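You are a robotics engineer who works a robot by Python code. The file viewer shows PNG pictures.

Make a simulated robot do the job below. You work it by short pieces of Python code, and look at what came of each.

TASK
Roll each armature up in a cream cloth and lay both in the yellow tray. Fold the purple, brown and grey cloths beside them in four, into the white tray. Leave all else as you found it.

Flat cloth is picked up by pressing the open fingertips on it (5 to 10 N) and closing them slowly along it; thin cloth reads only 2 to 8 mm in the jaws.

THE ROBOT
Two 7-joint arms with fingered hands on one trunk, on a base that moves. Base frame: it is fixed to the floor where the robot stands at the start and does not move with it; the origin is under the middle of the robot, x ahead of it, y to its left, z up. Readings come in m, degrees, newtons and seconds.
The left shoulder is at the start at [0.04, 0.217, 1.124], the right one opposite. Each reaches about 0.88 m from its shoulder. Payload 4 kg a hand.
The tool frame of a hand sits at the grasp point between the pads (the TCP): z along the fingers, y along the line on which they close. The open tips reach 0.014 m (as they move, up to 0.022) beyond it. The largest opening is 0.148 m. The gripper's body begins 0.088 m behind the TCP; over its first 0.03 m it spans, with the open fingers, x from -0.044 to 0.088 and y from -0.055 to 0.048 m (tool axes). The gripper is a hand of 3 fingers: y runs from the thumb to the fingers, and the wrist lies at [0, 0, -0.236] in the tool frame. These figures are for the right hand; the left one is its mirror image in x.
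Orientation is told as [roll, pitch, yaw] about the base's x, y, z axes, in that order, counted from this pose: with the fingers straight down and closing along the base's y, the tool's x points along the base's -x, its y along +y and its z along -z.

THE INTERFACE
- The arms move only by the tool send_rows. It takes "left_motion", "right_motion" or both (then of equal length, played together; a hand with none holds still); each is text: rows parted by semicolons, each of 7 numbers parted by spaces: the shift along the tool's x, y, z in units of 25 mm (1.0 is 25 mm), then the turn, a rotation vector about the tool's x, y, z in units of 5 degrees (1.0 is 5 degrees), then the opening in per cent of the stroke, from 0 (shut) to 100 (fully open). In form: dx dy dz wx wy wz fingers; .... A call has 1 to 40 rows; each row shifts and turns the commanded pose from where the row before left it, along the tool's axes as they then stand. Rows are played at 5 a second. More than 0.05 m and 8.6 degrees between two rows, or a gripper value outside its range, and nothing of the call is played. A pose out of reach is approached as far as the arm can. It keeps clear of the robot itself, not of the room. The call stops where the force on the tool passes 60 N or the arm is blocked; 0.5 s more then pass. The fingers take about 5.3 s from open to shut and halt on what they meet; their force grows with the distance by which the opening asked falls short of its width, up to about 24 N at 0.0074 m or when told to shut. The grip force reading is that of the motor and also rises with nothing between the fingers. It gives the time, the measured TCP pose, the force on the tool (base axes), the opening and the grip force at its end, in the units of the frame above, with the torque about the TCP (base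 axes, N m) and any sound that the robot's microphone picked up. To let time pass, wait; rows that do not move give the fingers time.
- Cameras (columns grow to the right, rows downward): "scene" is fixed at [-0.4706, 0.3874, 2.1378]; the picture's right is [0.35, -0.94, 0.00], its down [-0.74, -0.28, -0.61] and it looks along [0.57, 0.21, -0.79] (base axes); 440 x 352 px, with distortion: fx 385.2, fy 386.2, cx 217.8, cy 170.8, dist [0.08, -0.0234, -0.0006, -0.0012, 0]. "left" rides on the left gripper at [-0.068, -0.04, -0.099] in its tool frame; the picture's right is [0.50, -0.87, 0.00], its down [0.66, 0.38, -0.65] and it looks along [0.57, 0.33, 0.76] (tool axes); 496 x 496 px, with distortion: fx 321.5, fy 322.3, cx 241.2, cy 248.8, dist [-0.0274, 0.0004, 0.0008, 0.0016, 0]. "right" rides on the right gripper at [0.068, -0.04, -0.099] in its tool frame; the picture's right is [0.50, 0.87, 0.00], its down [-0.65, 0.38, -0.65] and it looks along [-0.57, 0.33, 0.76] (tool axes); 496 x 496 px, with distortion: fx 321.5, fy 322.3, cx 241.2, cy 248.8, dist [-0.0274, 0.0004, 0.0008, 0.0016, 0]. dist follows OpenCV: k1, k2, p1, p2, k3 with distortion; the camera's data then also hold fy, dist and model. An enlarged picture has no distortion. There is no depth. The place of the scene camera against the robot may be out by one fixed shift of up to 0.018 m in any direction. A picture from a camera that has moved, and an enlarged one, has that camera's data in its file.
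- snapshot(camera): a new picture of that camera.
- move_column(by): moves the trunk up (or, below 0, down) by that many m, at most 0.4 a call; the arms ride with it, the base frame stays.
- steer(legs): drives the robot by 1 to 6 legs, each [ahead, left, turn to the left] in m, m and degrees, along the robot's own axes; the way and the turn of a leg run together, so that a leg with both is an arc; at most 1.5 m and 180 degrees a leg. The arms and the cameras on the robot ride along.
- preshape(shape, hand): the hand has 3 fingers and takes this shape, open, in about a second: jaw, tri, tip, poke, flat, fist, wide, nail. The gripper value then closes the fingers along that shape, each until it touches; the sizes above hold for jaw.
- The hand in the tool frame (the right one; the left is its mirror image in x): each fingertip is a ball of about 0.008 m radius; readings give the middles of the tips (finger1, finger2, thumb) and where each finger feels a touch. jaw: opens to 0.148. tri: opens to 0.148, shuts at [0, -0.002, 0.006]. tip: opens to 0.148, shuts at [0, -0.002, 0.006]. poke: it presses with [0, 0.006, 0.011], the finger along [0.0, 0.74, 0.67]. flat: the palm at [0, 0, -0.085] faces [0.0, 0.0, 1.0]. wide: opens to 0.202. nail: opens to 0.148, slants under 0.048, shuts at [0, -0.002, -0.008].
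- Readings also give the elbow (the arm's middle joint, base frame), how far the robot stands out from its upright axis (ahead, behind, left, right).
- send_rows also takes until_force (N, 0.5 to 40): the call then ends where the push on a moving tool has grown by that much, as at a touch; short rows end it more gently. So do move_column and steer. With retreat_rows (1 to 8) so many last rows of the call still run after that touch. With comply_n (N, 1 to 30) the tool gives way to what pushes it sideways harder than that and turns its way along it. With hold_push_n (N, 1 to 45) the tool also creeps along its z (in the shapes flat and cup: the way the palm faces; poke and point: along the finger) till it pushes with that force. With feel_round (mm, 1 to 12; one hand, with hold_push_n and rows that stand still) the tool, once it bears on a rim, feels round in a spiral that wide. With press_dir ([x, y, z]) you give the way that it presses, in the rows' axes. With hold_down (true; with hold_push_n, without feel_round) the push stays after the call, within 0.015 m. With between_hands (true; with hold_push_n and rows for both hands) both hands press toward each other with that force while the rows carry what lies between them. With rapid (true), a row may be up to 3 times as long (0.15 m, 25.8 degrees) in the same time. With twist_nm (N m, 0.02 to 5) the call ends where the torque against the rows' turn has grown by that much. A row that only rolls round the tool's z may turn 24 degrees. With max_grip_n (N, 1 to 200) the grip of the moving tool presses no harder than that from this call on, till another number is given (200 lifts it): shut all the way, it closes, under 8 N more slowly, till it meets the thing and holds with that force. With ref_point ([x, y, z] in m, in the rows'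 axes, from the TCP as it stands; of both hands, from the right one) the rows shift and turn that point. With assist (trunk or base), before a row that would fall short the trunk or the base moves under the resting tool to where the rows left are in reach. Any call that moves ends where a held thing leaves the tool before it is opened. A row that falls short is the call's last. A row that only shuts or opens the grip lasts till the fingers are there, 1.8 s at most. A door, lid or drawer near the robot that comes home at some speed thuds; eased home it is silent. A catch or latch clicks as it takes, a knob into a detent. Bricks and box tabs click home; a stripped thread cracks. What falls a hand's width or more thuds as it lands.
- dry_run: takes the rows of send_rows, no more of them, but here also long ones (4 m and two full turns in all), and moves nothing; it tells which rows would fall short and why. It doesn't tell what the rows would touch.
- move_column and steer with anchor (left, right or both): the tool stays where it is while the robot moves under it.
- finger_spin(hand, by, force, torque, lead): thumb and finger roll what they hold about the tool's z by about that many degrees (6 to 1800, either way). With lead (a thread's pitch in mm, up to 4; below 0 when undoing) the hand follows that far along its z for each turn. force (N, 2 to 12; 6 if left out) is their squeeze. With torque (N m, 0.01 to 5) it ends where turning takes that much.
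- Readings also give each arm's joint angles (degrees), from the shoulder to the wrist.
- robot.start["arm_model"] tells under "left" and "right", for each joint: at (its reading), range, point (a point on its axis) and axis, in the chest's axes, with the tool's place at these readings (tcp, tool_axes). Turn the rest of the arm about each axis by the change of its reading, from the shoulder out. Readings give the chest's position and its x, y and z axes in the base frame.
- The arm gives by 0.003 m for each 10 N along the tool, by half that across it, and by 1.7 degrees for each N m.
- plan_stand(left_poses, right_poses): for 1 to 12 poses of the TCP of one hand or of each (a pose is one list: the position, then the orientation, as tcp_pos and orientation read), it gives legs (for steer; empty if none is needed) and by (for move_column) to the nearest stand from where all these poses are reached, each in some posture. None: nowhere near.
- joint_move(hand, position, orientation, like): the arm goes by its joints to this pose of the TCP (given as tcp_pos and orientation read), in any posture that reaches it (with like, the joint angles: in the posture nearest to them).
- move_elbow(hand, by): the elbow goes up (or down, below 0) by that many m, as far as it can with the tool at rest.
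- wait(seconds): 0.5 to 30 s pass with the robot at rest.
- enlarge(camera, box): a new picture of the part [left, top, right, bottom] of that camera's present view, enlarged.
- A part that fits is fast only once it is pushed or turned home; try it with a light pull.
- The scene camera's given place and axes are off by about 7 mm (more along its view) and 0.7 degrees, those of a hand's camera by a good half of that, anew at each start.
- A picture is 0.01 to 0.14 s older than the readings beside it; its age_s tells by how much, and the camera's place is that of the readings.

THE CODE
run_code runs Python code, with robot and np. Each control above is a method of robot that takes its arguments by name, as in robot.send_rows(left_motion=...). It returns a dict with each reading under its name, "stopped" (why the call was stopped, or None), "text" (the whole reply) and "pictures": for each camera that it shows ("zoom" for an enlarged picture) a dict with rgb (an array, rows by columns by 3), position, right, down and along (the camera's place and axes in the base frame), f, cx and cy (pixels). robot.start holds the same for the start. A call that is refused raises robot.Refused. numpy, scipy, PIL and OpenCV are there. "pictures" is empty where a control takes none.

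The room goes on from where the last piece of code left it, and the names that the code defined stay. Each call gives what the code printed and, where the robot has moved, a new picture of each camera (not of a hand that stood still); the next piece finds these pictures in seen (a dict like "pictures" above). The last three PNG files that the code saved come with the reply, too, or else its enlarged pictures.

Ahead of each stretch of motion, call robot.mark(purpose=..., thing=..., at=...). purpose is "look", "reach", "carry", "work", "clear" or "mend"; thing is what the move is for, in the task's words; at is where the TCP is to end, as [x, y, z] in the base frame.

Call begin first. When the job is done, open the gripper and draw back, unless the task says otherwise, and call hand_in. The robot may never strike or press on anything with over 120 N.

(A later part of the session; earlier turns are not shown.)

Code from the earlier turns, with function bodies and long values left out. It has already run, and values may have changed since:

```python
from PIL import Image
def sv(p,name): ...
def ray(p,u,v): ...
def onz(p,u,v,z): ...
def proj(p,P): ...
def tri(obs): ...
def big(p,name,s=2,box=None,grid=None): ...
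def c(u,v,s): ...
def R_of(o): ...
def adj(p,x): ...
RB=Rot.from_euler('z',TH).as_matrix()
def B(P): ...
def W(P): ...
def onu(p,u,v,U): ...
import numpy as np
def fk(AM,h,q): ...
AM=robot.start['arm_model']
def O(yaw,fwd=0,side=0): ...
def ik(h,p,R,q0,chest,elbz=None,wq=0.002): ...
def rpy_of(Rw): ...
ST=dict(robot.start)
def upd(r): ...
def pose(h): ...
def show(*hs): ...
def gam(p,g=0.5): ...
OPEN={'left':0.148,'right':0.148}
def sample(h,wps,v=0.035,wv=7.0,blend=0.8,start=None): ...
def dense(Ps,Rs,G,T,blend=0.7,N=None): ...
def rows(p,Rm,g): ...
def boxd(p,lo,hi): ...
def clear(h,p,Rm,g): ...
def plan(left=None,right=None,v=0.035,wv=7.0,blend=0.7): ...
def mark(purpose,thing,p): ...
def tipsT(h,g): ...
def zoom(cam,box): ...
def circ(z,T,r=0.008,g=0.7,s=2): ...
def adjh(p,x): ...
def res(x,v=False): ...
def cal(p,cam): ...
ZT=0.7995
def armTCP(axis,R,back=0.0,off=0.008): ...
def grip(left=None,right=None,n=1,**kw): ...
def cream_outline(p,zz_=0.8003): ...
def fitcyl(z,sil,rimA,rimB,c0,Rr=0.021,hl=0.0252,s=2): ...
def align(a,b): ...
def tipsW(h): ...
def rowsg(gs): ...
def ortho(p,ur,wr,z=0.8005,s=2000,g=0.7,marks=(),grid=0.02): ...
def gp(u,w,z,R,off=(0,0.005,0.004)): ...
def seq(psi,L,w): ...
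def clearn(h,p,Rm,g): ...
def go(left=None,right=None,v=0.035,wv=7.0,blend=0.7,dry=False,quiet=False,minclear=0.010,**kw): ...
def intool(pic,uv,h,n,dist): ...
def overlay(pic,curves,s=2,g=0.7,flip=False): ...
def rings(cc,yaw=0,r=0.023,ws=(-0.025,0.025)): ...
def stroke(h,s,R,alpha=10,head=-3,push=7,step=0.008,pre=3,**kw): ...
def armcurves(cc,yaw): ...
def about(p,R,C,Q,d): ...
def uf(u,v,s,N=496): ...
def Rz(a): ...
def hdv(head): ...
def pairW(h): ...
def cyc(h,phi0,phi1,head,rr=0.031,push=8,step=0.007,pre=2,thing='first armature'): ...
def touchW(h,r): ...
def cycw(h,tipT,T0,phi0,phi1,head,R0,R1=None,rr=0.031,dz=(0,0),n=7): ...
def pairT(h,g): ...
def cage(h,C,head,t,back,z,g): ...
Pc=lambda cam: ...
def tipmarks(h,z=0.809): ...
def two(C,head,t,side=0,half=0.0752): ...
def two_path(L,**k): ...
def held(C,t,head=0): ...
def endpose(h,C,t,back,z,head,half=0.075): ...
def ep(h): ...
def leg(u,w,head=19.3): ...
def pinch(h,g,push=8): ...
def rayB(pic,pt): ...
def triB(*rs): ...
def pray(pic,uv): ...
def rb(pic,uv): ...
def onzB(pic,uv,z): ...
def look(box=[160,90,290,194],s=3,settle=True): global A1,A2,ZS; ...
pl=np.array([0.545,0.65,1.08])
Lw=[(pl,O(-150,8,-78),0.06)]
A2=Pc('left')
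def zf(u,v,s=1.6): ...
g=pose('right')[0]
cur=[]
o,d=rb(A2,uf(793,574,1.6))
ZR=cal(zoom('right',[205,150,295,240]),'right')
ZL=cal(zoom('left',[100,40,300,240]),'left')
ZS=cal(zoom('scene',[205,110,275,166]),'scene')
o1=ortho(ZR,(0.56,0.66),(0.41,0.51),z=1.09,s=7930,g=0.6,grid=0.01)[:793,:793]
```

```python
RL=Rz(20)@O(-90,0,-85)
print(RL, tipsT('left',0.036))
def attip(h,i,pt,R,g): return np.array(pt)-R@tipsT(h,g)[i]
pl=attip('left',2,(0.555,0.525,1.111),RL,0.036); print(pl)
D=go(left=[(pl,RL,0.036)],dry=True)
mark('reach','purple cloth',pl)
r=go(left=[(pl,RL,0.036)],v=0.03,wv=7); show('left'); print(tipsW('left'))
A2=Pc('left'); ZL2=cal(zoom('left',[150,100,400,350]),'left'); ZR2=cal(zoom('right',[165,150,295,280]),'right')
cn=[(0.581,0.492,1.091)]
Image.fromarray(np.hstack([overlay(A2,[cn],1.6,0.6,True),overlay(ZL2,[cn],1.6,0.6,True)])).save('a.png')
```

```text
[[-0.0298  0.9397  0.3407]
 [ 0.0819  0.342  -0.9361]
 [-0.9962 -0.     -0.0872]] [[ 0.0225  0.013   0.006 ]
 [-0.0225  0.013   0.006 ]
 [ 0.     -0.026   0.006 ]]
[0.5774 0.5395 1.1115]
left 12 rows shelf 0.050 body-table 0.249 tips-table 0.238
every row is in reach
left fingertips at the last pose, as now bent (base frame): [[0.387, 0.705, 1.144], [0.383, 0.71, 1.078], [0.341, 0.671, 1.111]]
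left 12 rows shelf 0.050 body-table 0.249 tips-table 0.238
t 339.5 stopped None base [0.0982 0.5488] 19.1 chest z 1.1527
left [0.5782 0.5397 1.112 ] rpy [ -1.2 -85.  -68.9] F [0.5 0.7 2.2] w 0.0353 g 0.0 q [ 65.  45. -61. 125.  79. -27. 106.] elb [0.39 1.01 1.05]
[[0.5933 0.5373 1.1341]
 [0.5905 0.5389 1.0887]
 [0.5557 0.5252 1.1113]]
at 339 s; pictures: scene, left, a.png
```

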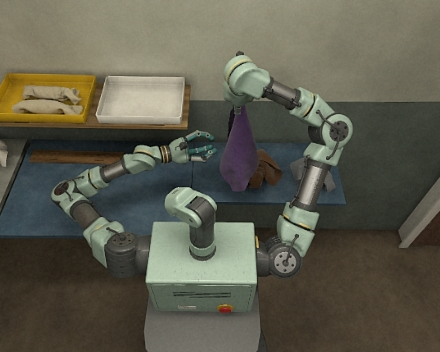

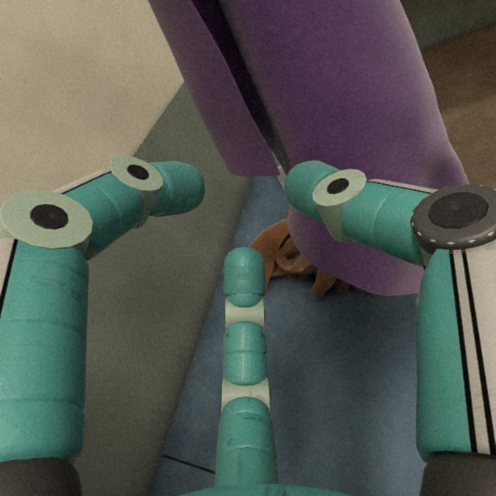

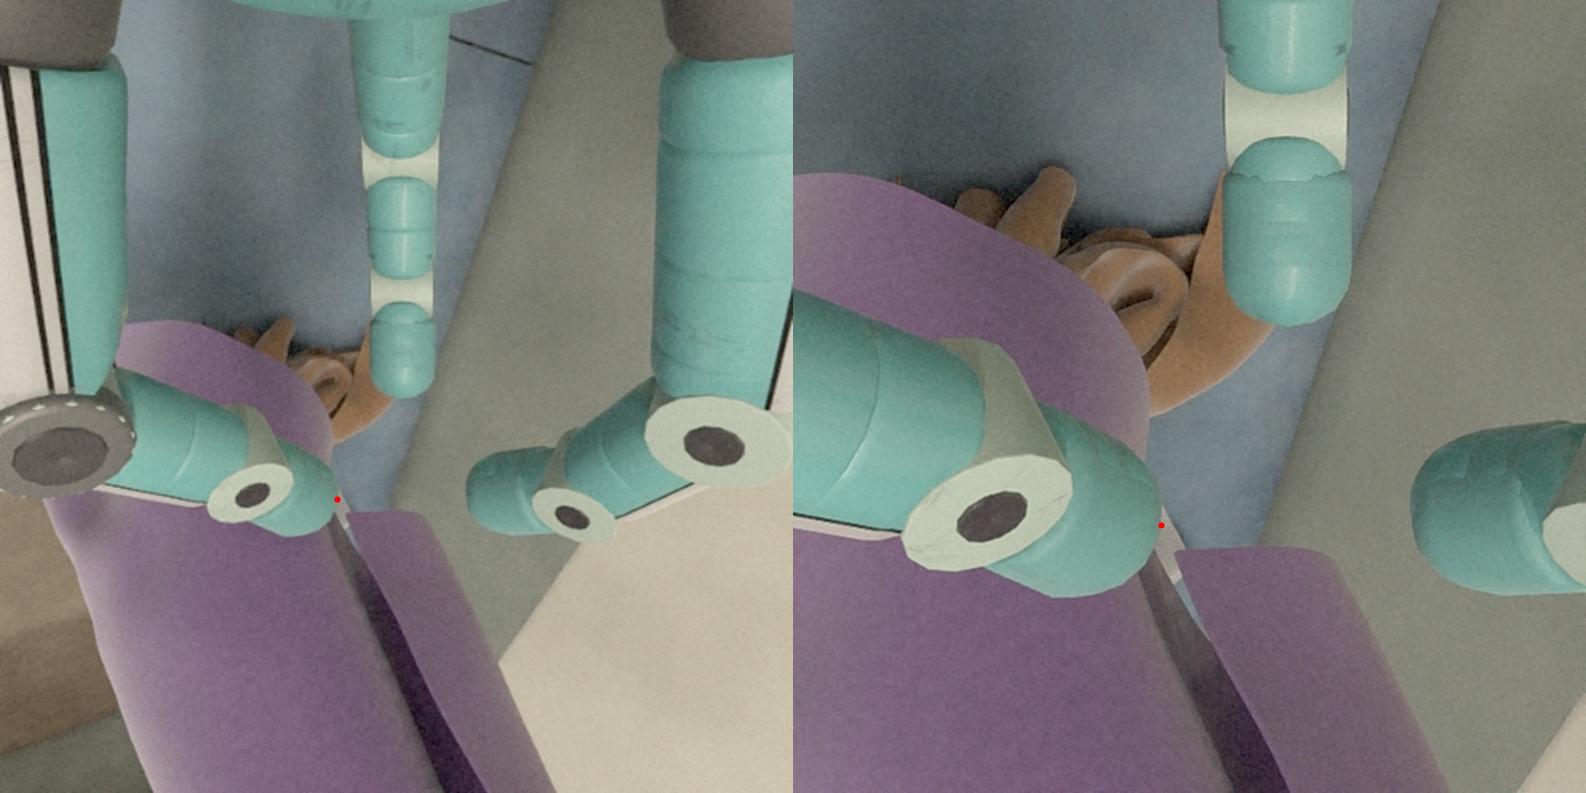

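```python
r1=rb(ZL,zf(1246,465)); r2=rb(ZL2,zf(1175,551))
cn,e=triB(r1,r2); print('corner',cn,e, np.linalg.norm(cn-pose('right')[0]))
print('fold end',triB(rb(ZL,zf(1236,342)),rb(ZL2,zf(1330,553))))
# edge higher up
for uv in [(1210,640),(1250,735),(1288,793)]:
    best=min((triB(rb(ZL,zf(x,np.interp(x,[1246,1300,1400,1586],[465,466,457,446]))),rb(ZL2,zf(*uv))) for x in range(1246,1586,4)),key=lambda t:t[1][0]); print('edge',best)
for uv in [(1140,600),(1180,690),(1228,793)]:
    best=min((triB(rb(ZL,zf(x,np.interp(x,[1160,1290,1400,1586],[484,502,495,490]))),rb(ZL2,zf(*uv))) for x in range(1160,1586,4)),key=lambda t:t[1][0]); print('front lobe',best)
```

```text
corner [0.5846 0.4843 1.091 ] [0.0004, 0.0004] 0.25020635811512104
fold end (array([0.6189, 0.4731, 1.0926]), [0.0001, 0.0001])
edge (array([0.5935, 0.4637, 1.0964]), [0.0, 0.0])
edge (array([0.6078, 0.4326, 1.101 ]), [0.0004, 0.0004])
edge (array([0.6446, 0.3626, 1.0878]), [0.0, 0.0])
front lobe (array([0.574 , 0.4878, 1.1003]), [0.0, 0.0])
front lobe (array([0.5705, 0.4934, 1.1194]), [0.0, 0.0])
front lobe (array([0.5769, 0.4781, 1.1284]), [0.0, 0.0])
at 339 s; pictures: none, as the robot has not moved
```

```python
RL=Rz(17)@O(-90,0,-85); g=0.046
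wp=[(attip('left',2,pt,RL,g),RL,g) for pt in [(0.571,0.495,1.109),(0.574,0.474,1.109),(0.591,0.463,1.109)]]
mark('reach','purple cloth',wp[-1][0])
r=go(left=wp,v=0.012,blend=0.5); show('left'); print(tipsW('left'))
A2=Pc('left'); ZL3=cal(zoom('left',[130,130,380,380]),'left'); A1=Pc('right')
Image.fromarray(np.hstack([overlay(ZL3,[],1.6,0.6,True),overlay(A1,[],1.6,0.6,True)])).save('a.png')
```

```text
left 8 rows shelf 0.011 body-table 0.265 tips-table 0.275
t 341.9 stopped None base [0.0982 0.5488] 19.1 chest z 1.1527
left [0.619  0.4774 1.109 ] rpy [  0.8 -85.2 -73.6] F [0.4 0.5 2.7] w 0.0462 g 0.0 q [ 69.  34. -66. 112.  85. -26.  96.] elb [0.44 0.95 1.05]
[[0.6367 0.4743 1.1349]
 [0.6357 0.4784 1.0813]
 [0.5911 0.462  1.1082]]
at 342 s; pictures: scene, left, a.png
```

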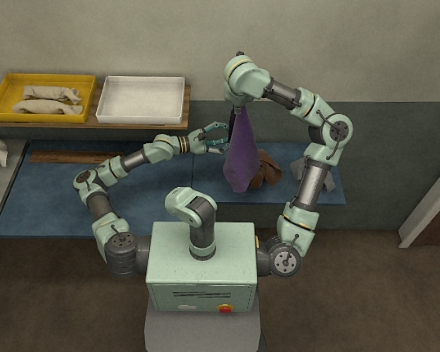

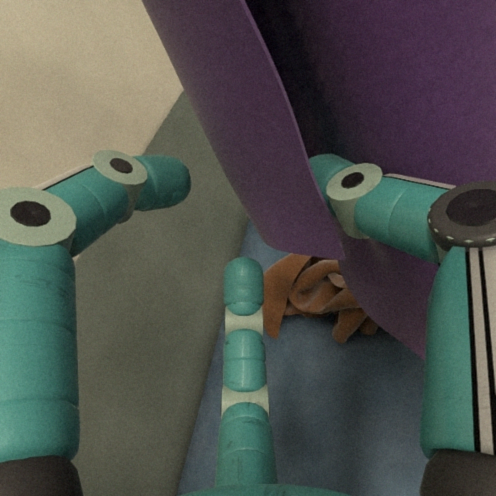

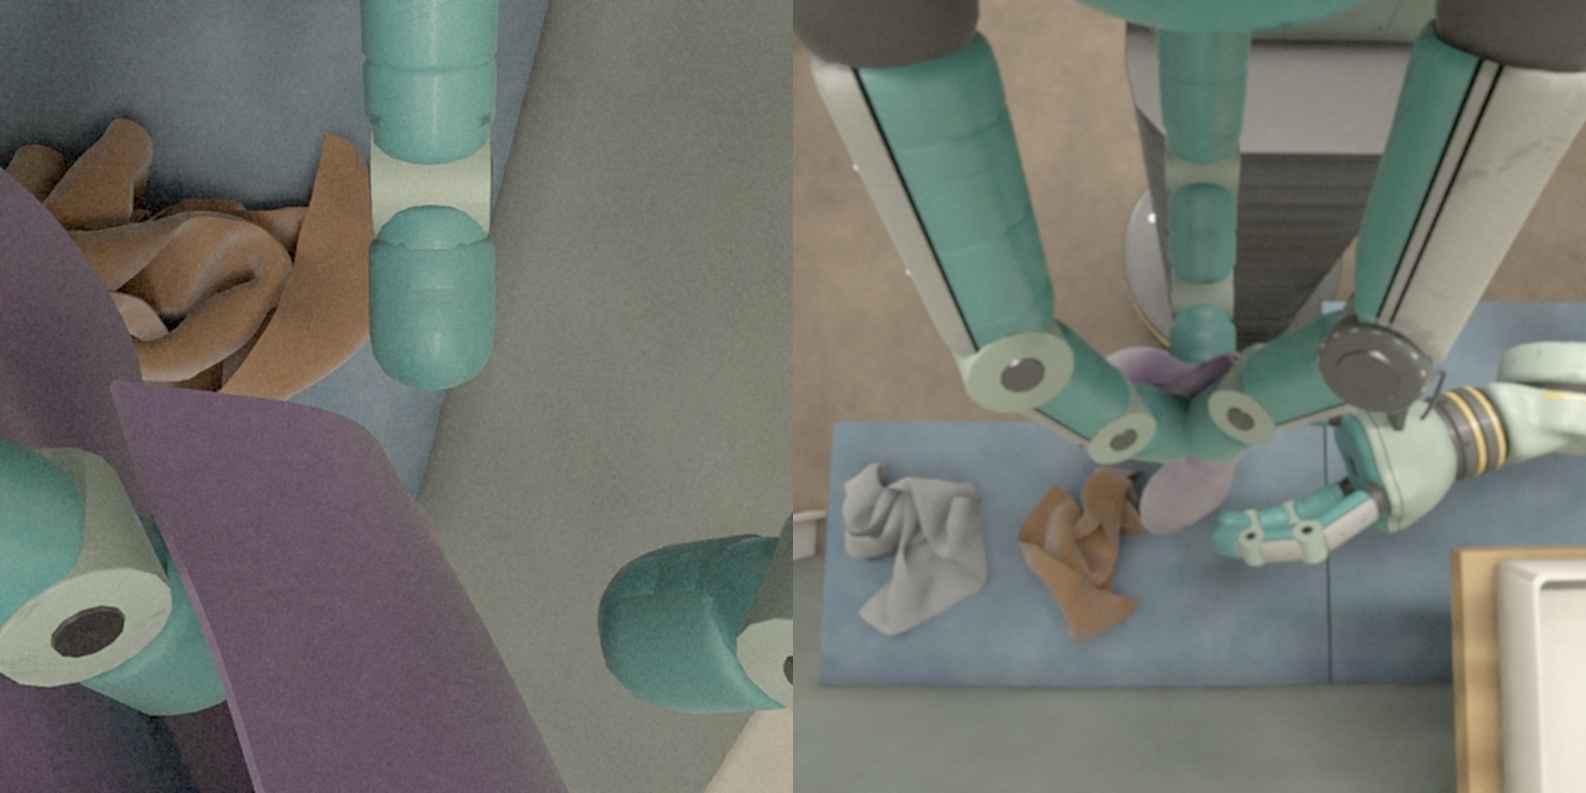

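```python
p,R=pose('left')
pt=p+R@np.array([0,-0.007,0.009])
mark('work','purple cloth',pt)
rw=';'.join(['0 %.4f %.4f 0 0 0 0'%(-0.007/0.025/4,0.009/0.025/4)]*4+['0 0 0 0 0 0 0']*2)
r=upd(robot.send_rows(left_motion=rw)); OPEN['left']=0
show('left'); print(ST['left_fingertips'],r.get('left_touch'))
A2=Pc('left'); ZL3=cal(zoom('left',[150,130,350,330]),'left'); A1=Pc('right')
Image.fromarray(np.hstack([overlay(ZL3,[],1.6,0.6,True),overlay(A1,[],1.6,0.6,True)])).save('a.png')
```

```text
t 344.3 stopped None base [0.0982 0.5488] 19.1 chest z 1.1527
left [0.6141 0.4672 1.1086] rpy [  0.9 -85.2 -73.7] F [1.  0.4 2.6] w 0.0 g 0.1 q [ 69.  32. -65. 113.  81. -27. 100.] elb [0.44 0.94 1.05]
[[-0.0074, 0.0049, 0.0068], [0.007, 0.0037, 0.0067], [0.0005, -0.0106, 0.0067]] None
at 345 s; pictures: scene, left, a.png
```

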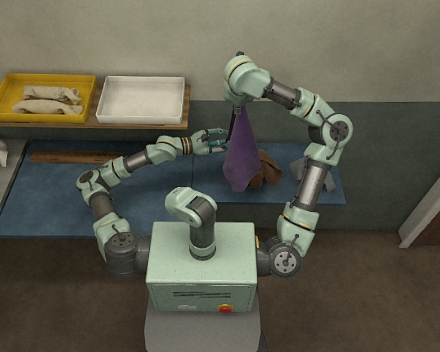

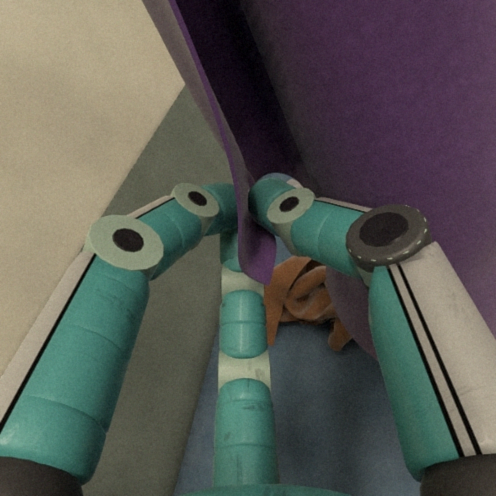

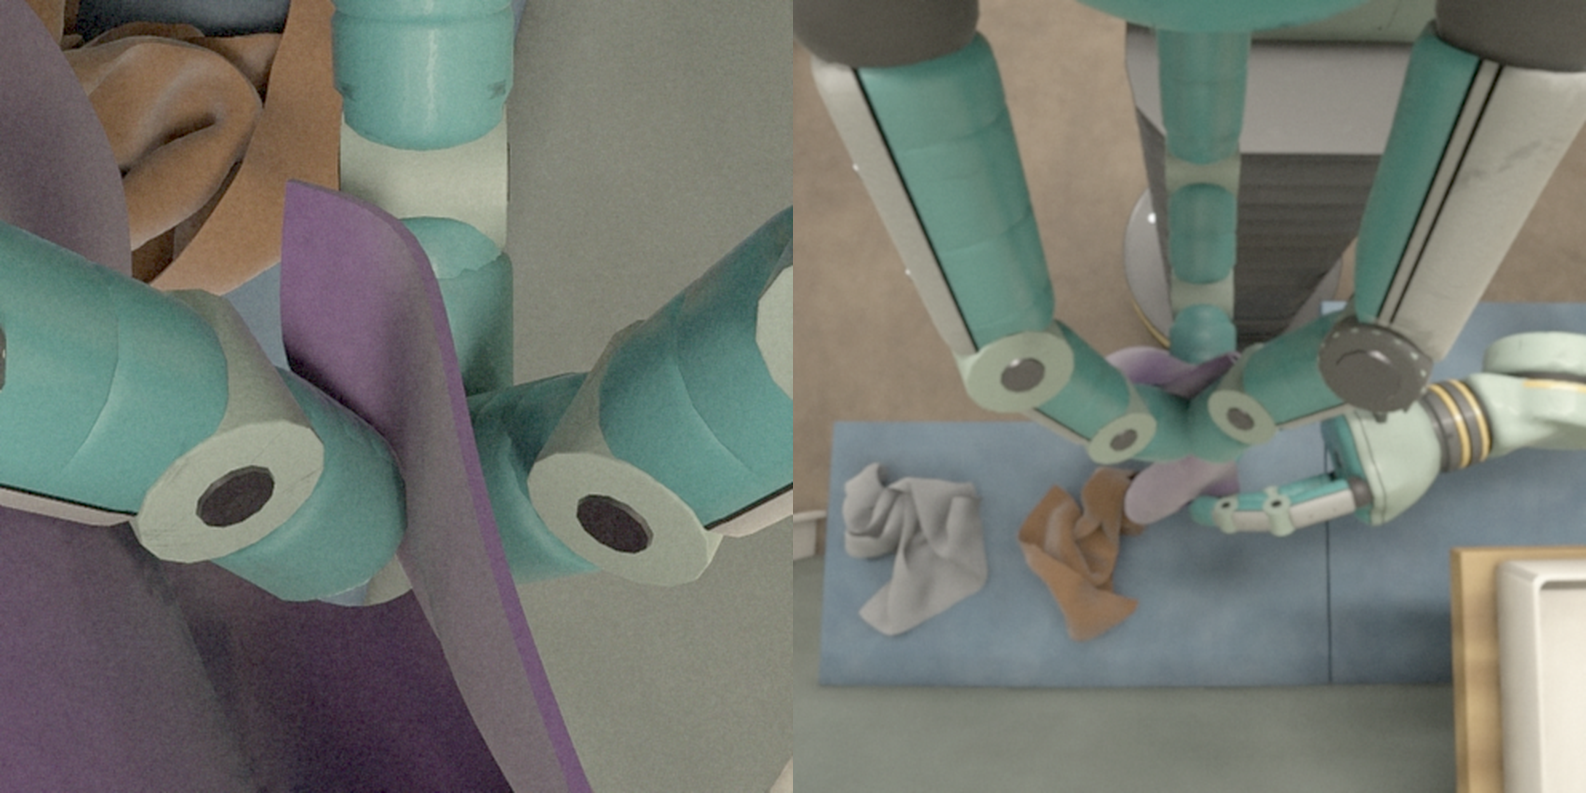

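```python
r=robot.snapshot(camera='left'); print(r['text'][:600])
ZL3=cal(zoom('left',[150,130,350,330]),'left')
Image.fromarray(overlay(ZL3,[],1.6,0.6,True)).save('a.png')
```

```text
taken
at 345 s; pictures: a.png
```

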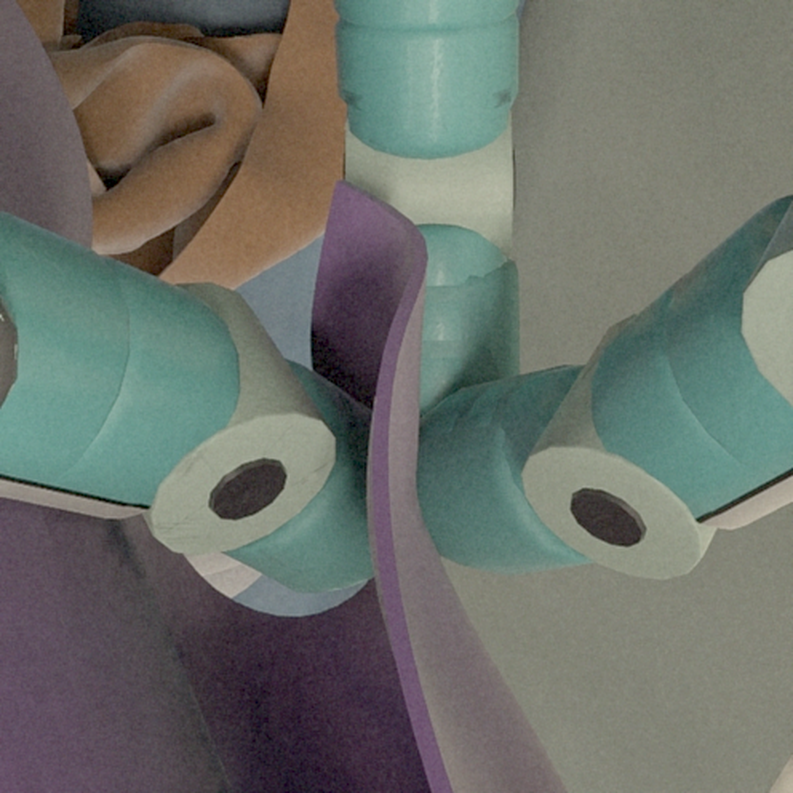

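```python
def chk(h,cands,elbz=None):
    q=np.array(ST[h+'_joint angles']); ch=np.array(ST['chest position']); CA=np.array(ST['chest axes'])
    for p,R in cands:
        q,e,el,wr=ik(h,CA@(W(np.array(p))-ch),CA@RB@R,q,np.zeros(3),None if elbz is None else elbz-ch[2])
        print(h,np.round(p,3),'q',q.round(),'err %.3f'%e,'elb',B(CA.T@el+ch).round(2))
print(AM['left'].keys())
chk('right',[pose('right'),((0.52,0.44,1.27),O(155,25,15)),((0.47,0.44,1.18),O(160,15,35)),((0.47,0.44,1.18),O(170,15,45)),((0.6,0.44,0.95),O(160,25,35)),((0.46,0.44,0.84),O(160,25,35))])
chk('left',[pose('left'),((0.55,0.58,1.13),O(-85,20,-55)),((0.47,0.66,1.18),O(-90,20,-25)),((0.6,0.66,0.95),O(-90,40,-20)),((0.46,0.66,0.84),O(-90,45,-20))])
```

```text
dict_keys(['at', 'range', 'point', 'axis', 'slides', 'tcp', 'tool_axes'])
right [0.57  0.457 1.339] q [ 132.   23.  -76.   91.  149. -136. -119.] err 0.000 elb [0.39 0.22 1.39]
right [0.52 0.44 1.27] q [ 123.   35.  -68.  107.  151. -124. -117.] err 0.000 elb [0.39 0.15 1.33]
right [0.47 0.44 1.18] q [  99.   48.  -52.  127.  142. -103. -125.] err 0.000 elb [0.39 0.08 1.21]
right [0.47 0.44 1.18] q [  88.   50.  -41.  130.  138.  -97. -138.] err 0.000 elb [0.38 0.06 1.17]
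right [0.6  0.44 0.95] q [  55.   44.  -48.  123.   92.  -90. -149.] err 0.000 elb [0.38 0.1  1.01]
right [0.46 0.44 0.84] q [  30.   51.  -53.  144.   63.  -81. -143.] err 0.003 elb [0.27 0.06 0.95]
left [0.614 0.467 1.109] q [ 69.  33. -65. 112.  83. -26.  98.] err 0.000 elb [0.44 0.94 1.05]
left [0.55 0.58 1.13] q [ 94.  49. -73. 127. 104. -57. 115.] err 0.000 elb [0.4  1.02 1.18]
left [0.47 0.66 1.18] q [125.  49. -81. 129. 138. -90. 118.] err 0.000 elb [0.35 1.02 1.31]
left [0.6  0.66 0.95] q [ 83.  45. -90. 134.  68. -88. 128.] err 0.000 elb [0.41 1.   1.12]
left [0.46 0.66 0.84] q [  77.   33. -130.  144.   31. -108.  172.] err 0.041 elb [0.44 0.94 1.06]
at 345 s; pictures: none, as the robot has not moved
```

```python
Lw=[((0.57,0.56,1.13),O(-83,20,-62),0),((0.50,0.655,1.19),O(-90,20,-25),0)]
Rw=[((0.54,0.445,1.29),O(155,28,12),0),((0.50,0.445,1.19),O(165,18,38),0)]
D=go(left=Lw,right=Rw,dry=True,v=0.025,wv=6)
print(np.linalg.norm(D['left'][0]-D['right'][0],axis=1).round(3))
```

```text
left 13 rows shelf 0.021 body-table 0.264 tips-table 0.294
right 13 rows shelf 0.260 body-table 0.422 tips-table 0.375
every row is in reach
left fingertips at the last pose, as now bent (base frame): [[0.264, 0.779, 1.188], [0.262, 0.789, 1.183], [0.251, 0.778, 1.182]]
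right fingertips at the last pose, as now bent (base frame): [[0.33, 0.584, 1.181], [0.313, 0.583, 1.182], [0.326, 0.591, 1.187]]
[0.235 0.231 0.221 0.21  0.202 0.197 0.191 0.184 0.181 0.183 0.188 0.198
 0.206 0.21 ]
at 345 s; pictures: scene
```

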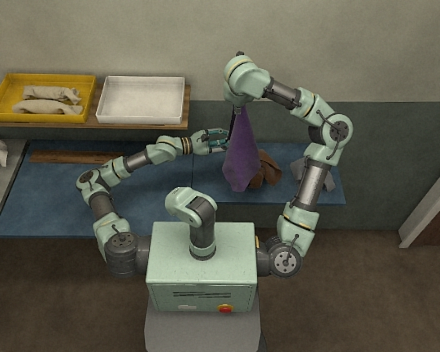

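```python
mark('work','purple cloth',(0.50,0.655,1.19))
r=go(left=Lw,right=Rw,v=0.025,wv=6); show(); print(ST['left_fingertips'],ST['right_fingertips'])
```

```text
left 13 rows shelf 0.021 body-table 0.264 tips-table 0.294
right 13 rows shelf 0.260 body-table 0.422 tips-table 0.375
t 349.0 stopped None base [0.0982 0.5488] 19.1 chest z 1.1527
left [0.5001 0.6543 1.1906] rpy [ 19.8 -25.  -89.8] F [ 1.3 -0.3  1.5] w 0.0 g 24.1 q [123.  46. -80. 123. 139. -93. 116.] elb [0.36 1.01 1.31]
right [0.5005 0.444  1.1905] rpy [-41.1   4.4 157.2] F [-0.7 -1.  -0.6] w 0.0 g 23.9 q [  95.   46.  -47.  124.  139. -105. -130.] elb [0.4  0.09 1.2 ]
[[-0.0058, 0.0055, 0.0072], [0.0062, 0.0057, 0.0087], [-0.0009, -0.0086, 0.0073]] [[0.0043, 0.0075, 0.0057], [-0.0122, 0.0072, 0.0027], [0.0, -0.0019, 0.006]]
at 349 s; pictures: scene, right, left
```

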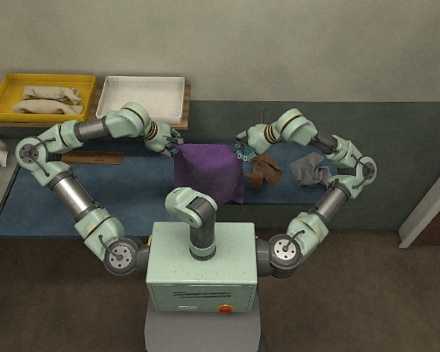

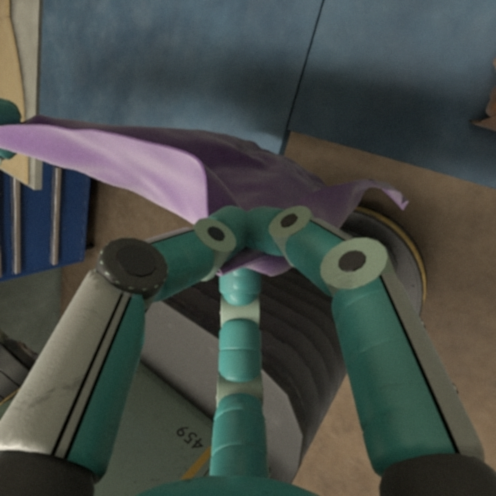

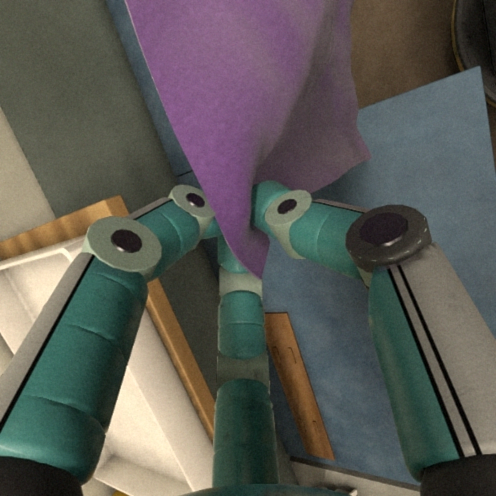

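```python
look([150,110,280,214])
```

```text
at 350 s; pictures: a.png, z.png
```

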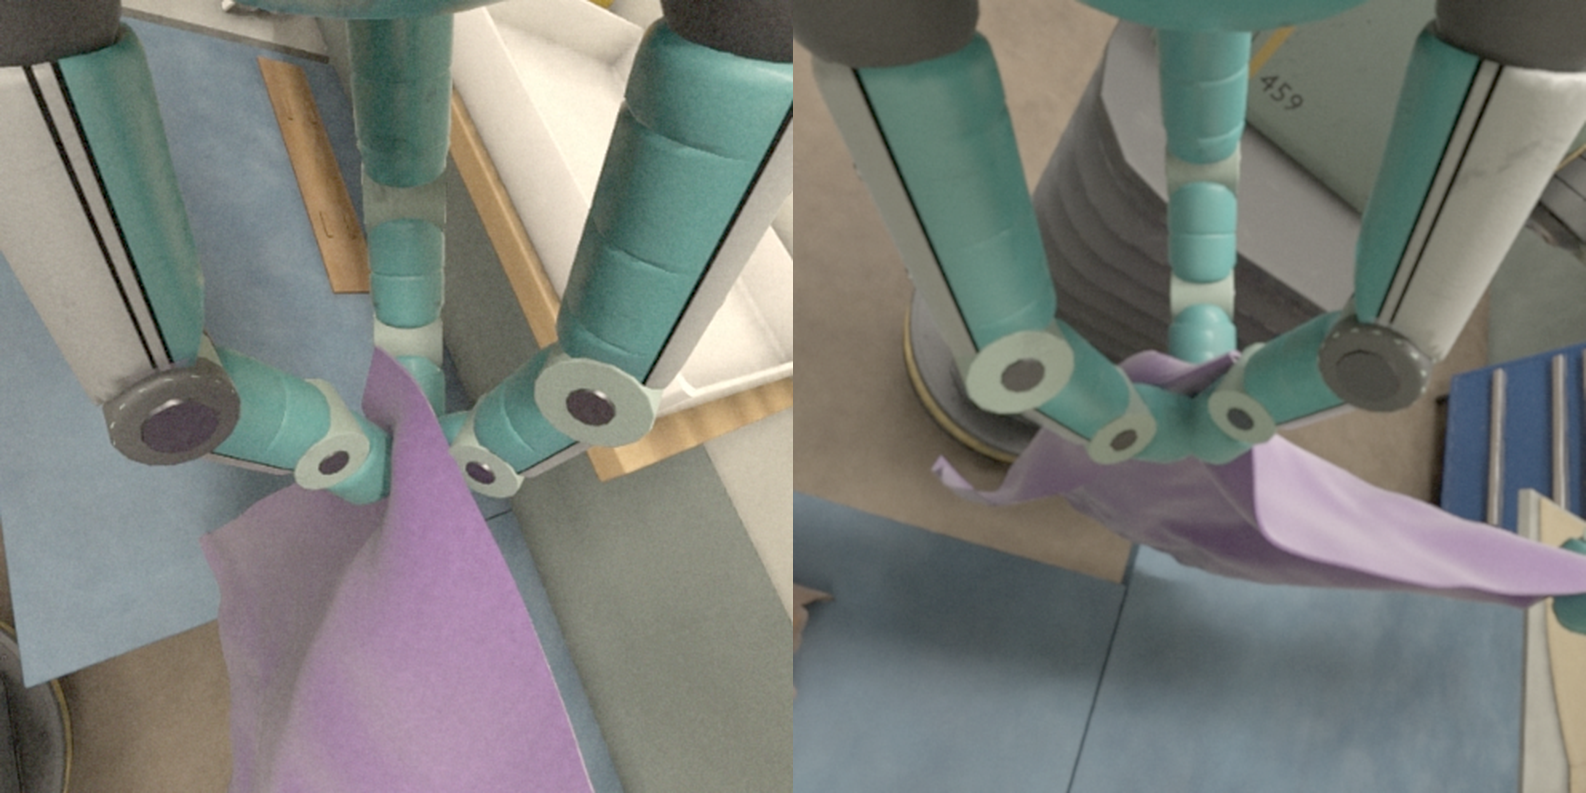

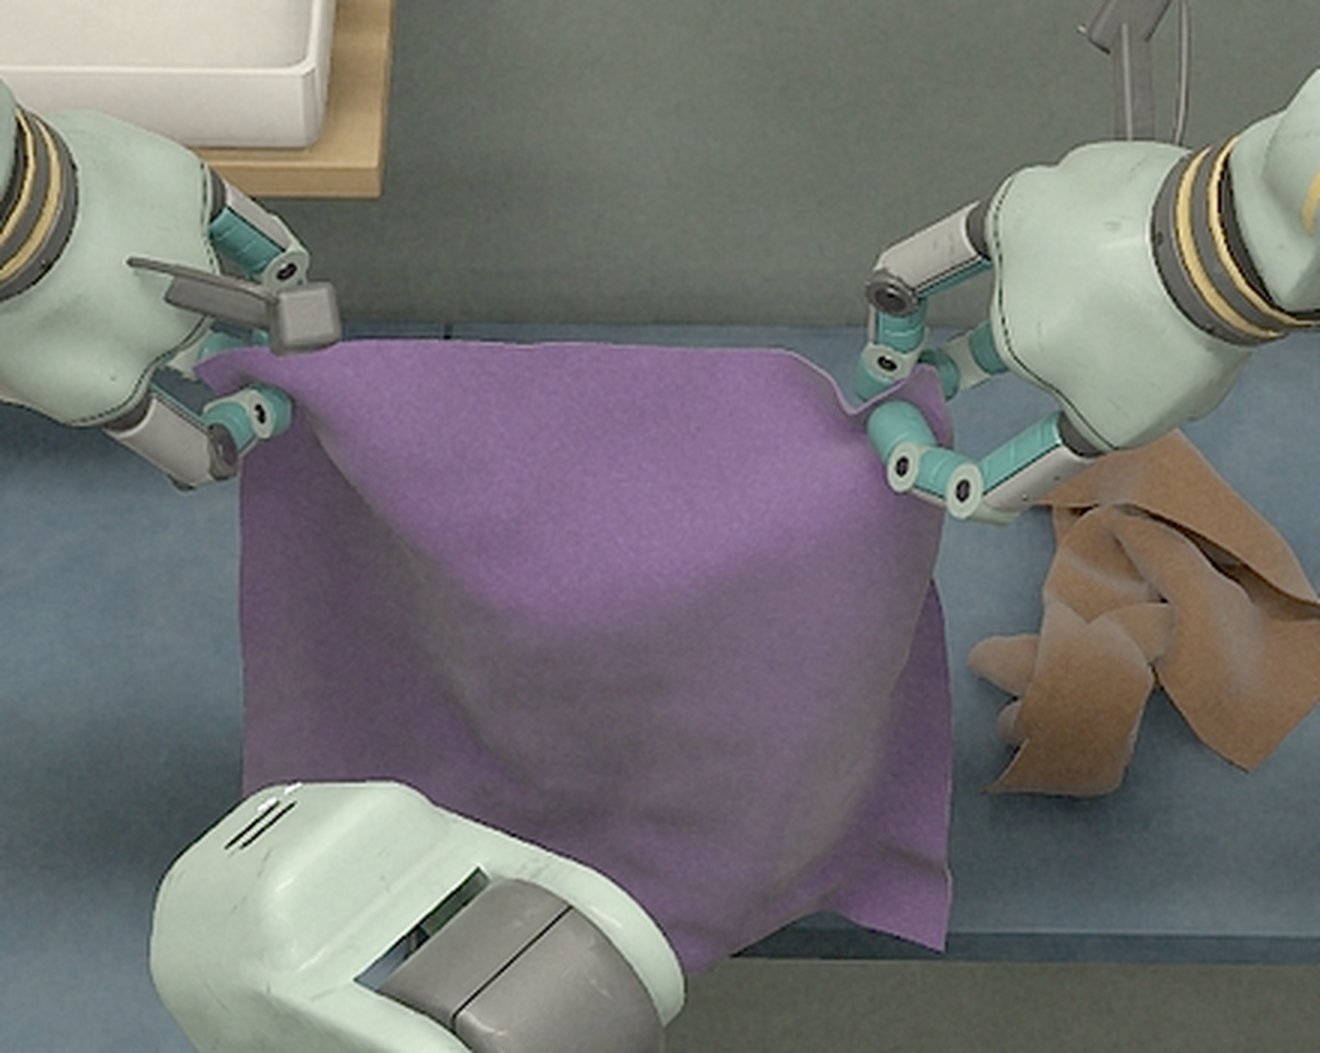

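```python
print('BR',triB(rb(A1,zf(934,468)),rb(ZS,c(944,948,3))),triB(rb(A1,zf(941,457)),rb(ZS,c(944,948,3))))
o,d=rb(A2,uf(203,540,1.6))
for z in (0.84,0.86,0.88,0.9,0.92): x=o+d*(z-o[2])/d[2]; print(x, (proj(ZS,W(x[None]))*3).round())
print('TL',triB(rb(A2,uf(376,346,1.6)),rb(ZS,c(196,372,3))))
ZR=cal(zoom('right',[330,130,450,250]),'right'); ZL=cal(zoom('left',[290,90,410,210]),'left')
Image.fromarray(np.hstack([overlay(ZL,[],1.6,0.6,True),overlay(ZR,[],1.6,0.6,True)])).save('a.png')
```

```text
BR (array([0.5029, 0.4113, 0.854 ]), [0.0013, 0.0013]) (array([0.495 , 0.4121, 0.8663]), [0.0011, 0.0011])
[0.5177 0.6845 0.84  ] [[244. 925.]]
[0.5141 0.682  0.86  ] [[246. 905.]]
[0.5104 0.6796 0.88  ] [[247. 885.]]
[0.5068 0.6772 0.9   ] [[248. 864.]]
[0.5031 0.6748 0.92  ] [[250. 842.]]
TL (array([0.4926, 0.6693, 1.2022]), [0.0009, 0.0009])
at 350 s; pictures: a.png
```

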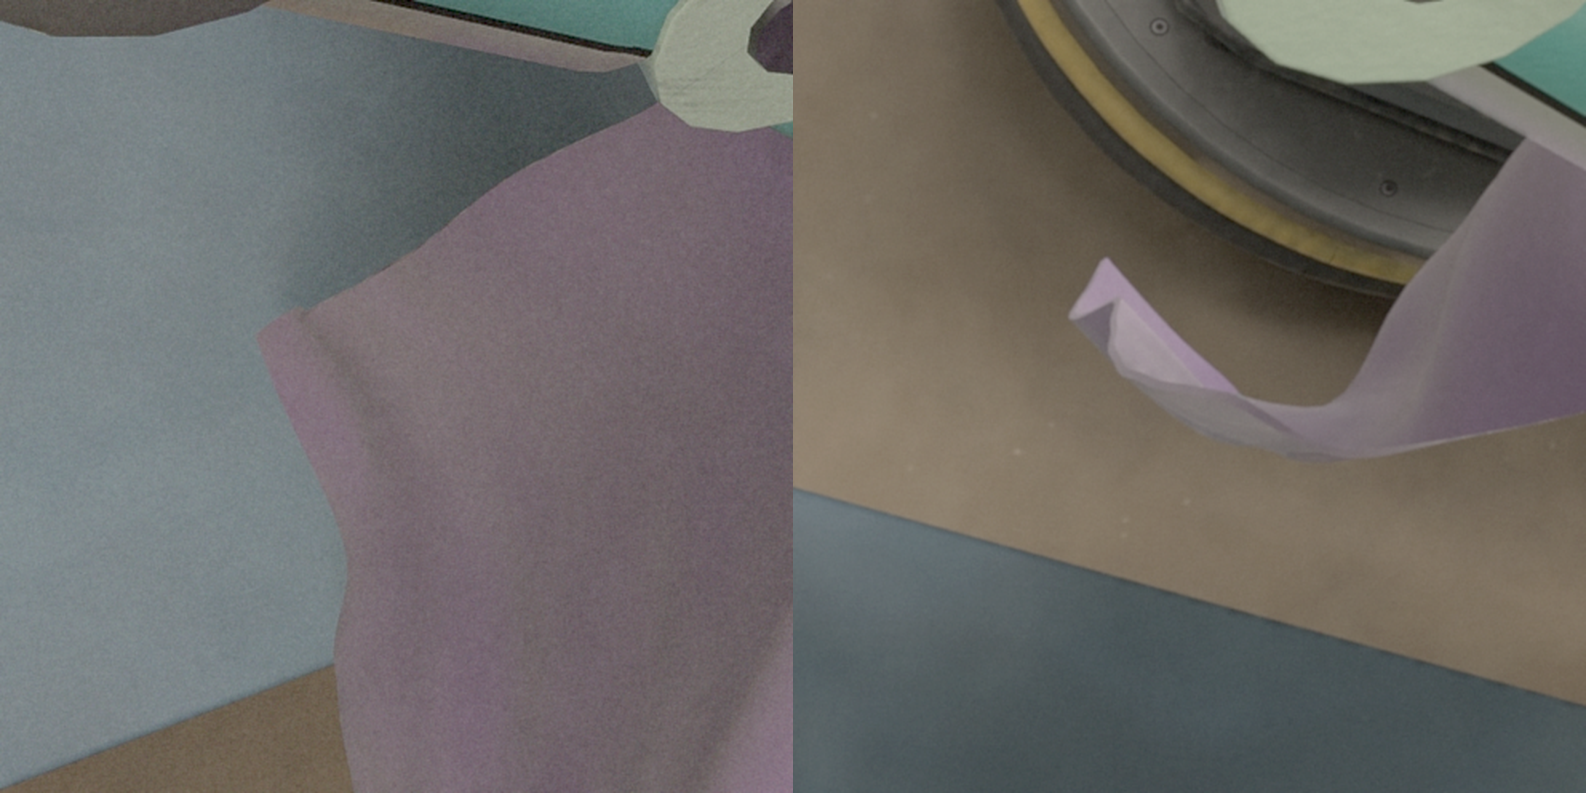

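```python
l=leg(0.04,0.79); print(l)
mark('carry','purple cloth',(0.44,0.895,1.19))
r=upd(robot.steer(legs=[l])); show()
```

```text
[-0.0586, 0.2411, 0.2]
t 352.5 stopped None base [0.0371 0.7931] 19.3 chest z 1.1527
left [0.4407 0.8989 1.1911] rpy [ 19.8 -25.  -89.5] F [0.9 0.3 1.6] w 0.0 g 24.4 q [123.  46. -80. 123. 139. -93. 116.] elb [0.3  1.25 1.31]
right [0.4425 0.6897 1.1901] rpy [-41.1   4.4 157.6] F [-0.4 -0.6 -0.9] w 0.0 g 24.6 q [  95.   46.  -47.  124.  138. -105. -130.] elb [0.35 0.33 1.2 ]
at 353 s; pictures: scene, right, left
```

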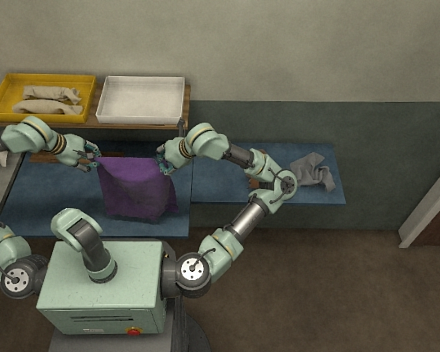

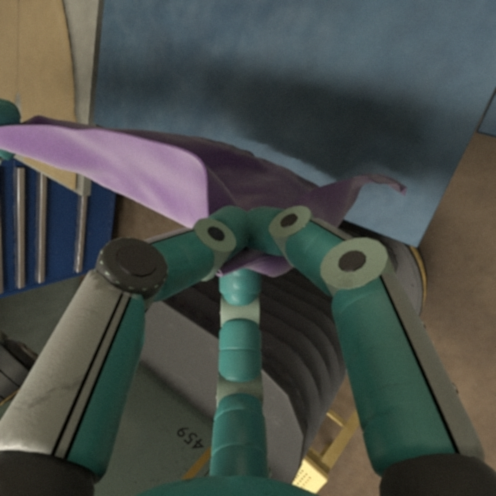

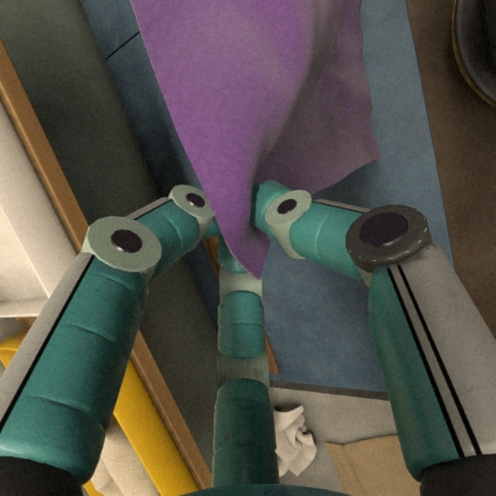

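```python
look([90,110,220,214])
```

```text
at 354 s; pictures: a.png, z.png
```

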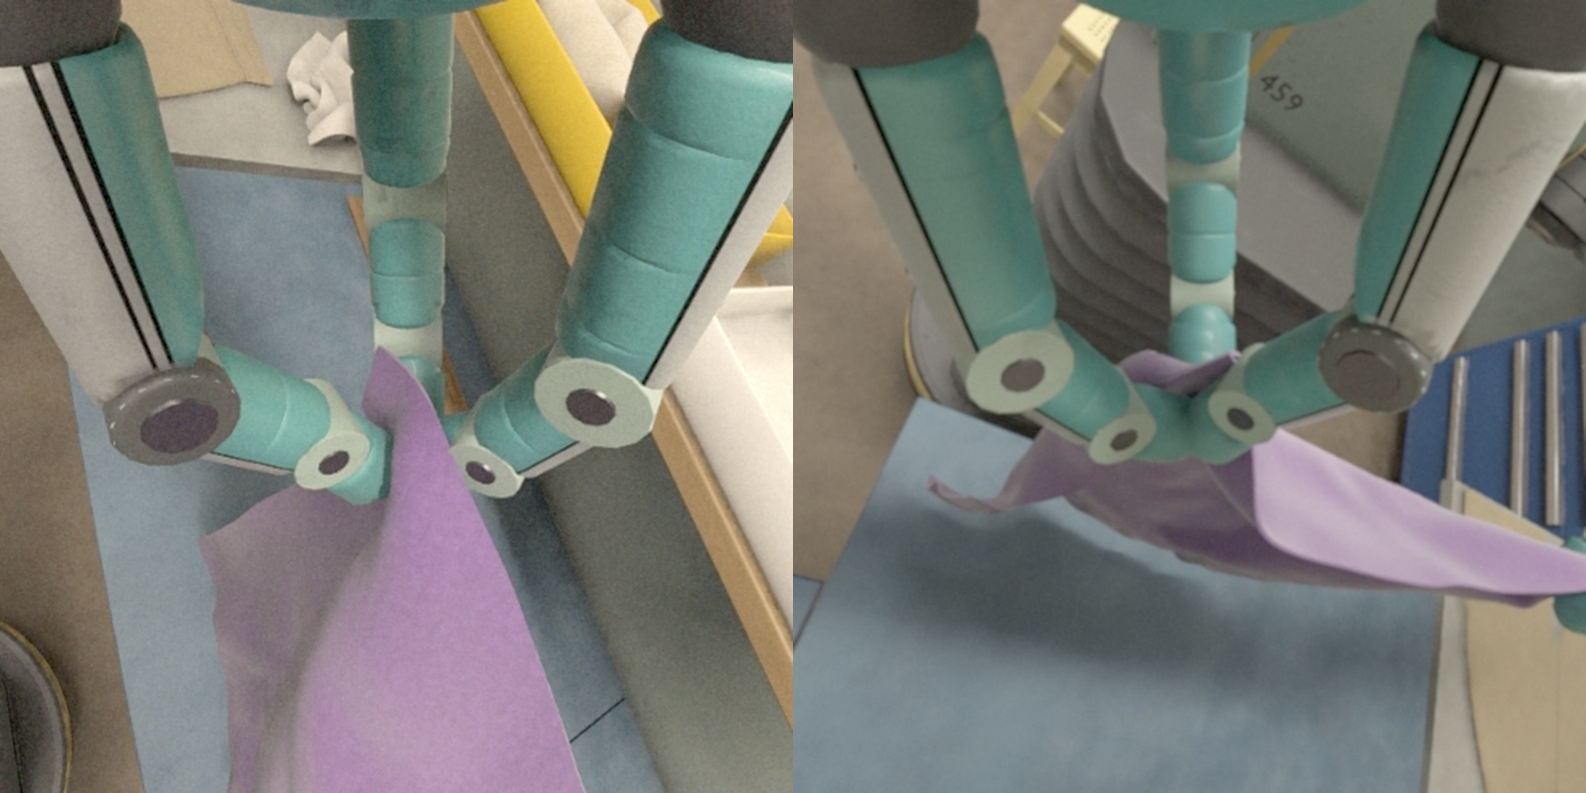

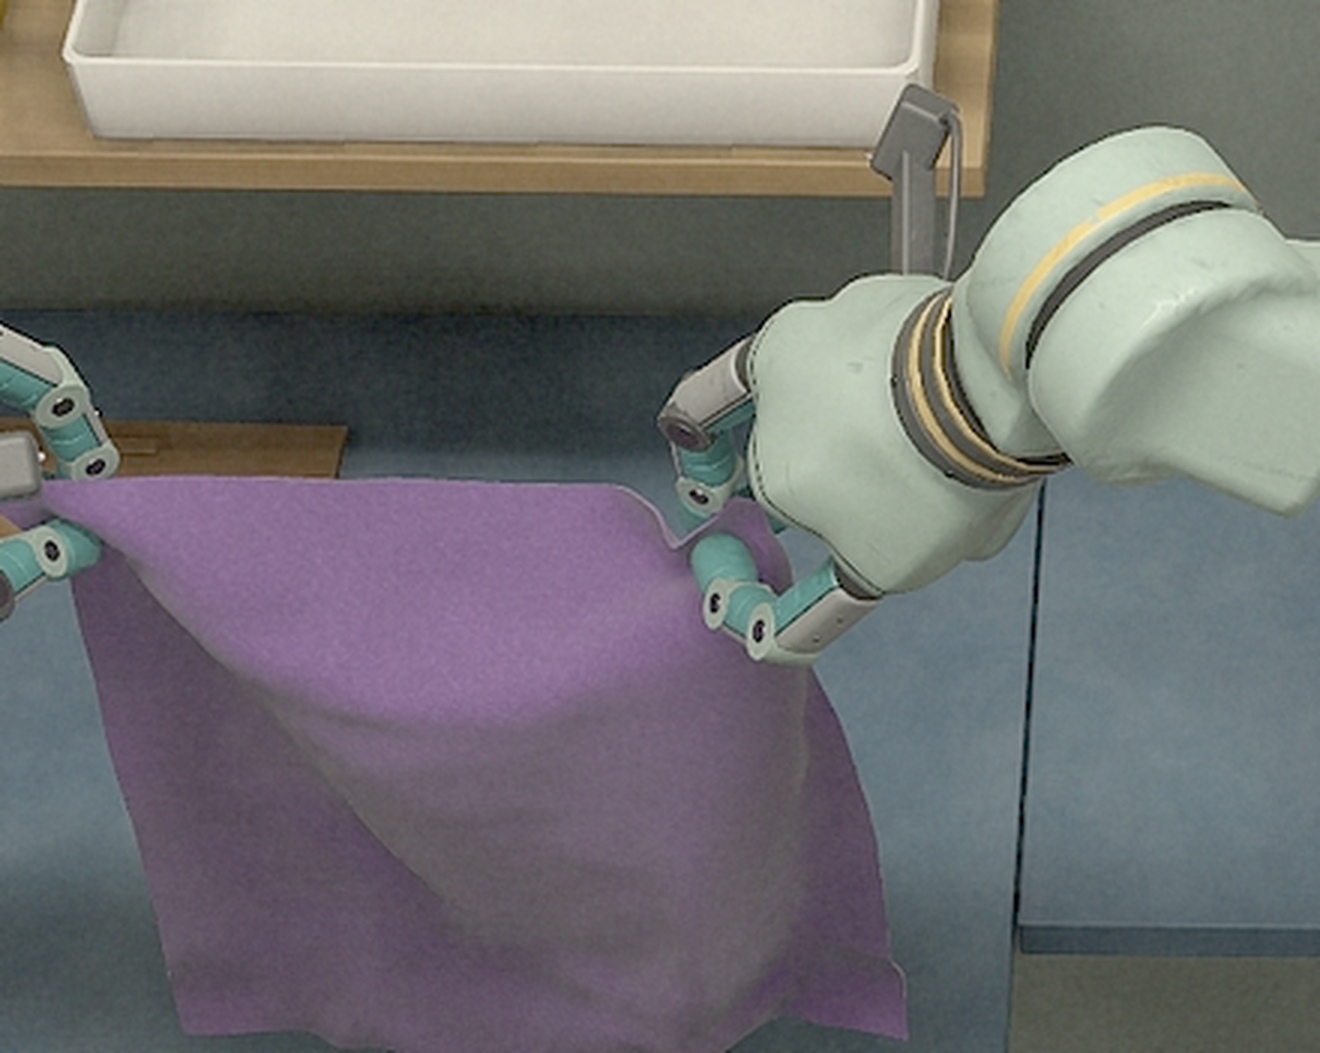

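```python
wl,wr=0.903,0.683
path=[(0.445,0.335,20,18),(0.485,0.305,22,18),(0.555,0.25,26,20),(0.615,0.175,30,22),(0.665,0.112,32,24)]
Lw=[((u,wl,ZT+H),O(-90,fl,-25),0) for u,H,fl,fr in path]
Rw=[((u,wr,ZT+H),O(165,fr,38),0) for u,H,fl,fr in path]
D=go(left=Lw,right=Rw,dry=True,v=0.022)
print(clearn('left',*D['left']).round(3)); print(clearn('right',*D['right']).round(3))
chk('left',[x[:2] for x in Lw]); chk('right',[x[:2] for x in Rw])
```

```text
left 20 rows shelf 0.049 body-table 0.145 tips-table 0.096
right 20 rows shelf 0.001 body-table 0.140 tips-table 0.096
right hand would fall short: row 18, 19 (row 18: joint 7 at its end (1 is at the shoulder); short by 0.015 m and 0.0 degrees; another posture of the arm reaches the last pose; with assist the robot looks for a place from which the rows are in reach)
left fingertips at the last pose, as now bent (base frame): [[0.339, 1.07, 0.91], [0.336, 1.079, 0.905], [0.327, 1.068, 0.902]]
right fingertips at the last pose, as now bent (base frame): [[0.407, 0.863, 0.903], [0.391, 0.863, 0.903], [0.403, 0.87, 0.909]]
[0.209 0.207 0.2   0.192 0.182 0.167 0.15  0.135 0.12  0.105 0.091 0.078
 0.066 0.057 0.051 0.049 0.051 0.057 0.06  0.054 0.053]
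[0.177 0.174 0.166 0.155 0.142 0.124 0.105 0.086 0.069 0.053 0.038 0.024
 0.012 0.001 0.003 0.017 0.033 0.05  0.058 0.056 0.056]
left [0.445 0.903 1.134] q [115.  49. -81. 129. 129. -88. 115.] err 0.000 elb [0.31 1.26 1.27]
left [0.485 0.903 1.104] q [109.  48. -82. 126. 120. -86. 112.] err 0.000 elb [0.32 1.26 1.24]
left [0.555 0.903 1.05 ] q [ 98.  46. -83. 118. 104. -81. 105.] err 0.000 elb [0.35 1.25 1.2 ]
left [0.615 0.903 0.974] q [ 86.  43. -84. 110.  88. -73.  99.] err 0.000 elb [0.36 1.23 1.14]
left [0.665 0.903 0.912] q [ 79.  38. -84.  98.  79. -64.  90.] err 0.000 elb [0.37 1.21 1.1 ]
right [0.445 0.683 1.134] q [  85.   48.  -46.  130.  130. -102. -133.] err 0.000 elb [0.34 0.32 1.15]
right [0.485 0.683 1.104] q [  78.   46.  -45.  125.  125. -102. -140.] err 0.000 elb [0.35 0.33 1.12]
right [0.555 0.683 1.05 ] q [  68.   41.  -44.  114.  113.  -99. -153.] err 0.000 elb [0.35 0.35 1.07]
right [0.615 0.683 0.974] q [  59.   36.  -42.  103.  101.  -93. -168.] err 0.000 elb [0.35 0.38 1.01]
right [0.665 0.683 0.912] q [ 113.   27. -147.   91.   -0.   10.  -88.] err 0.000 elb [0.39 0.43 1.26]
at 354 s; pictures: scene
```

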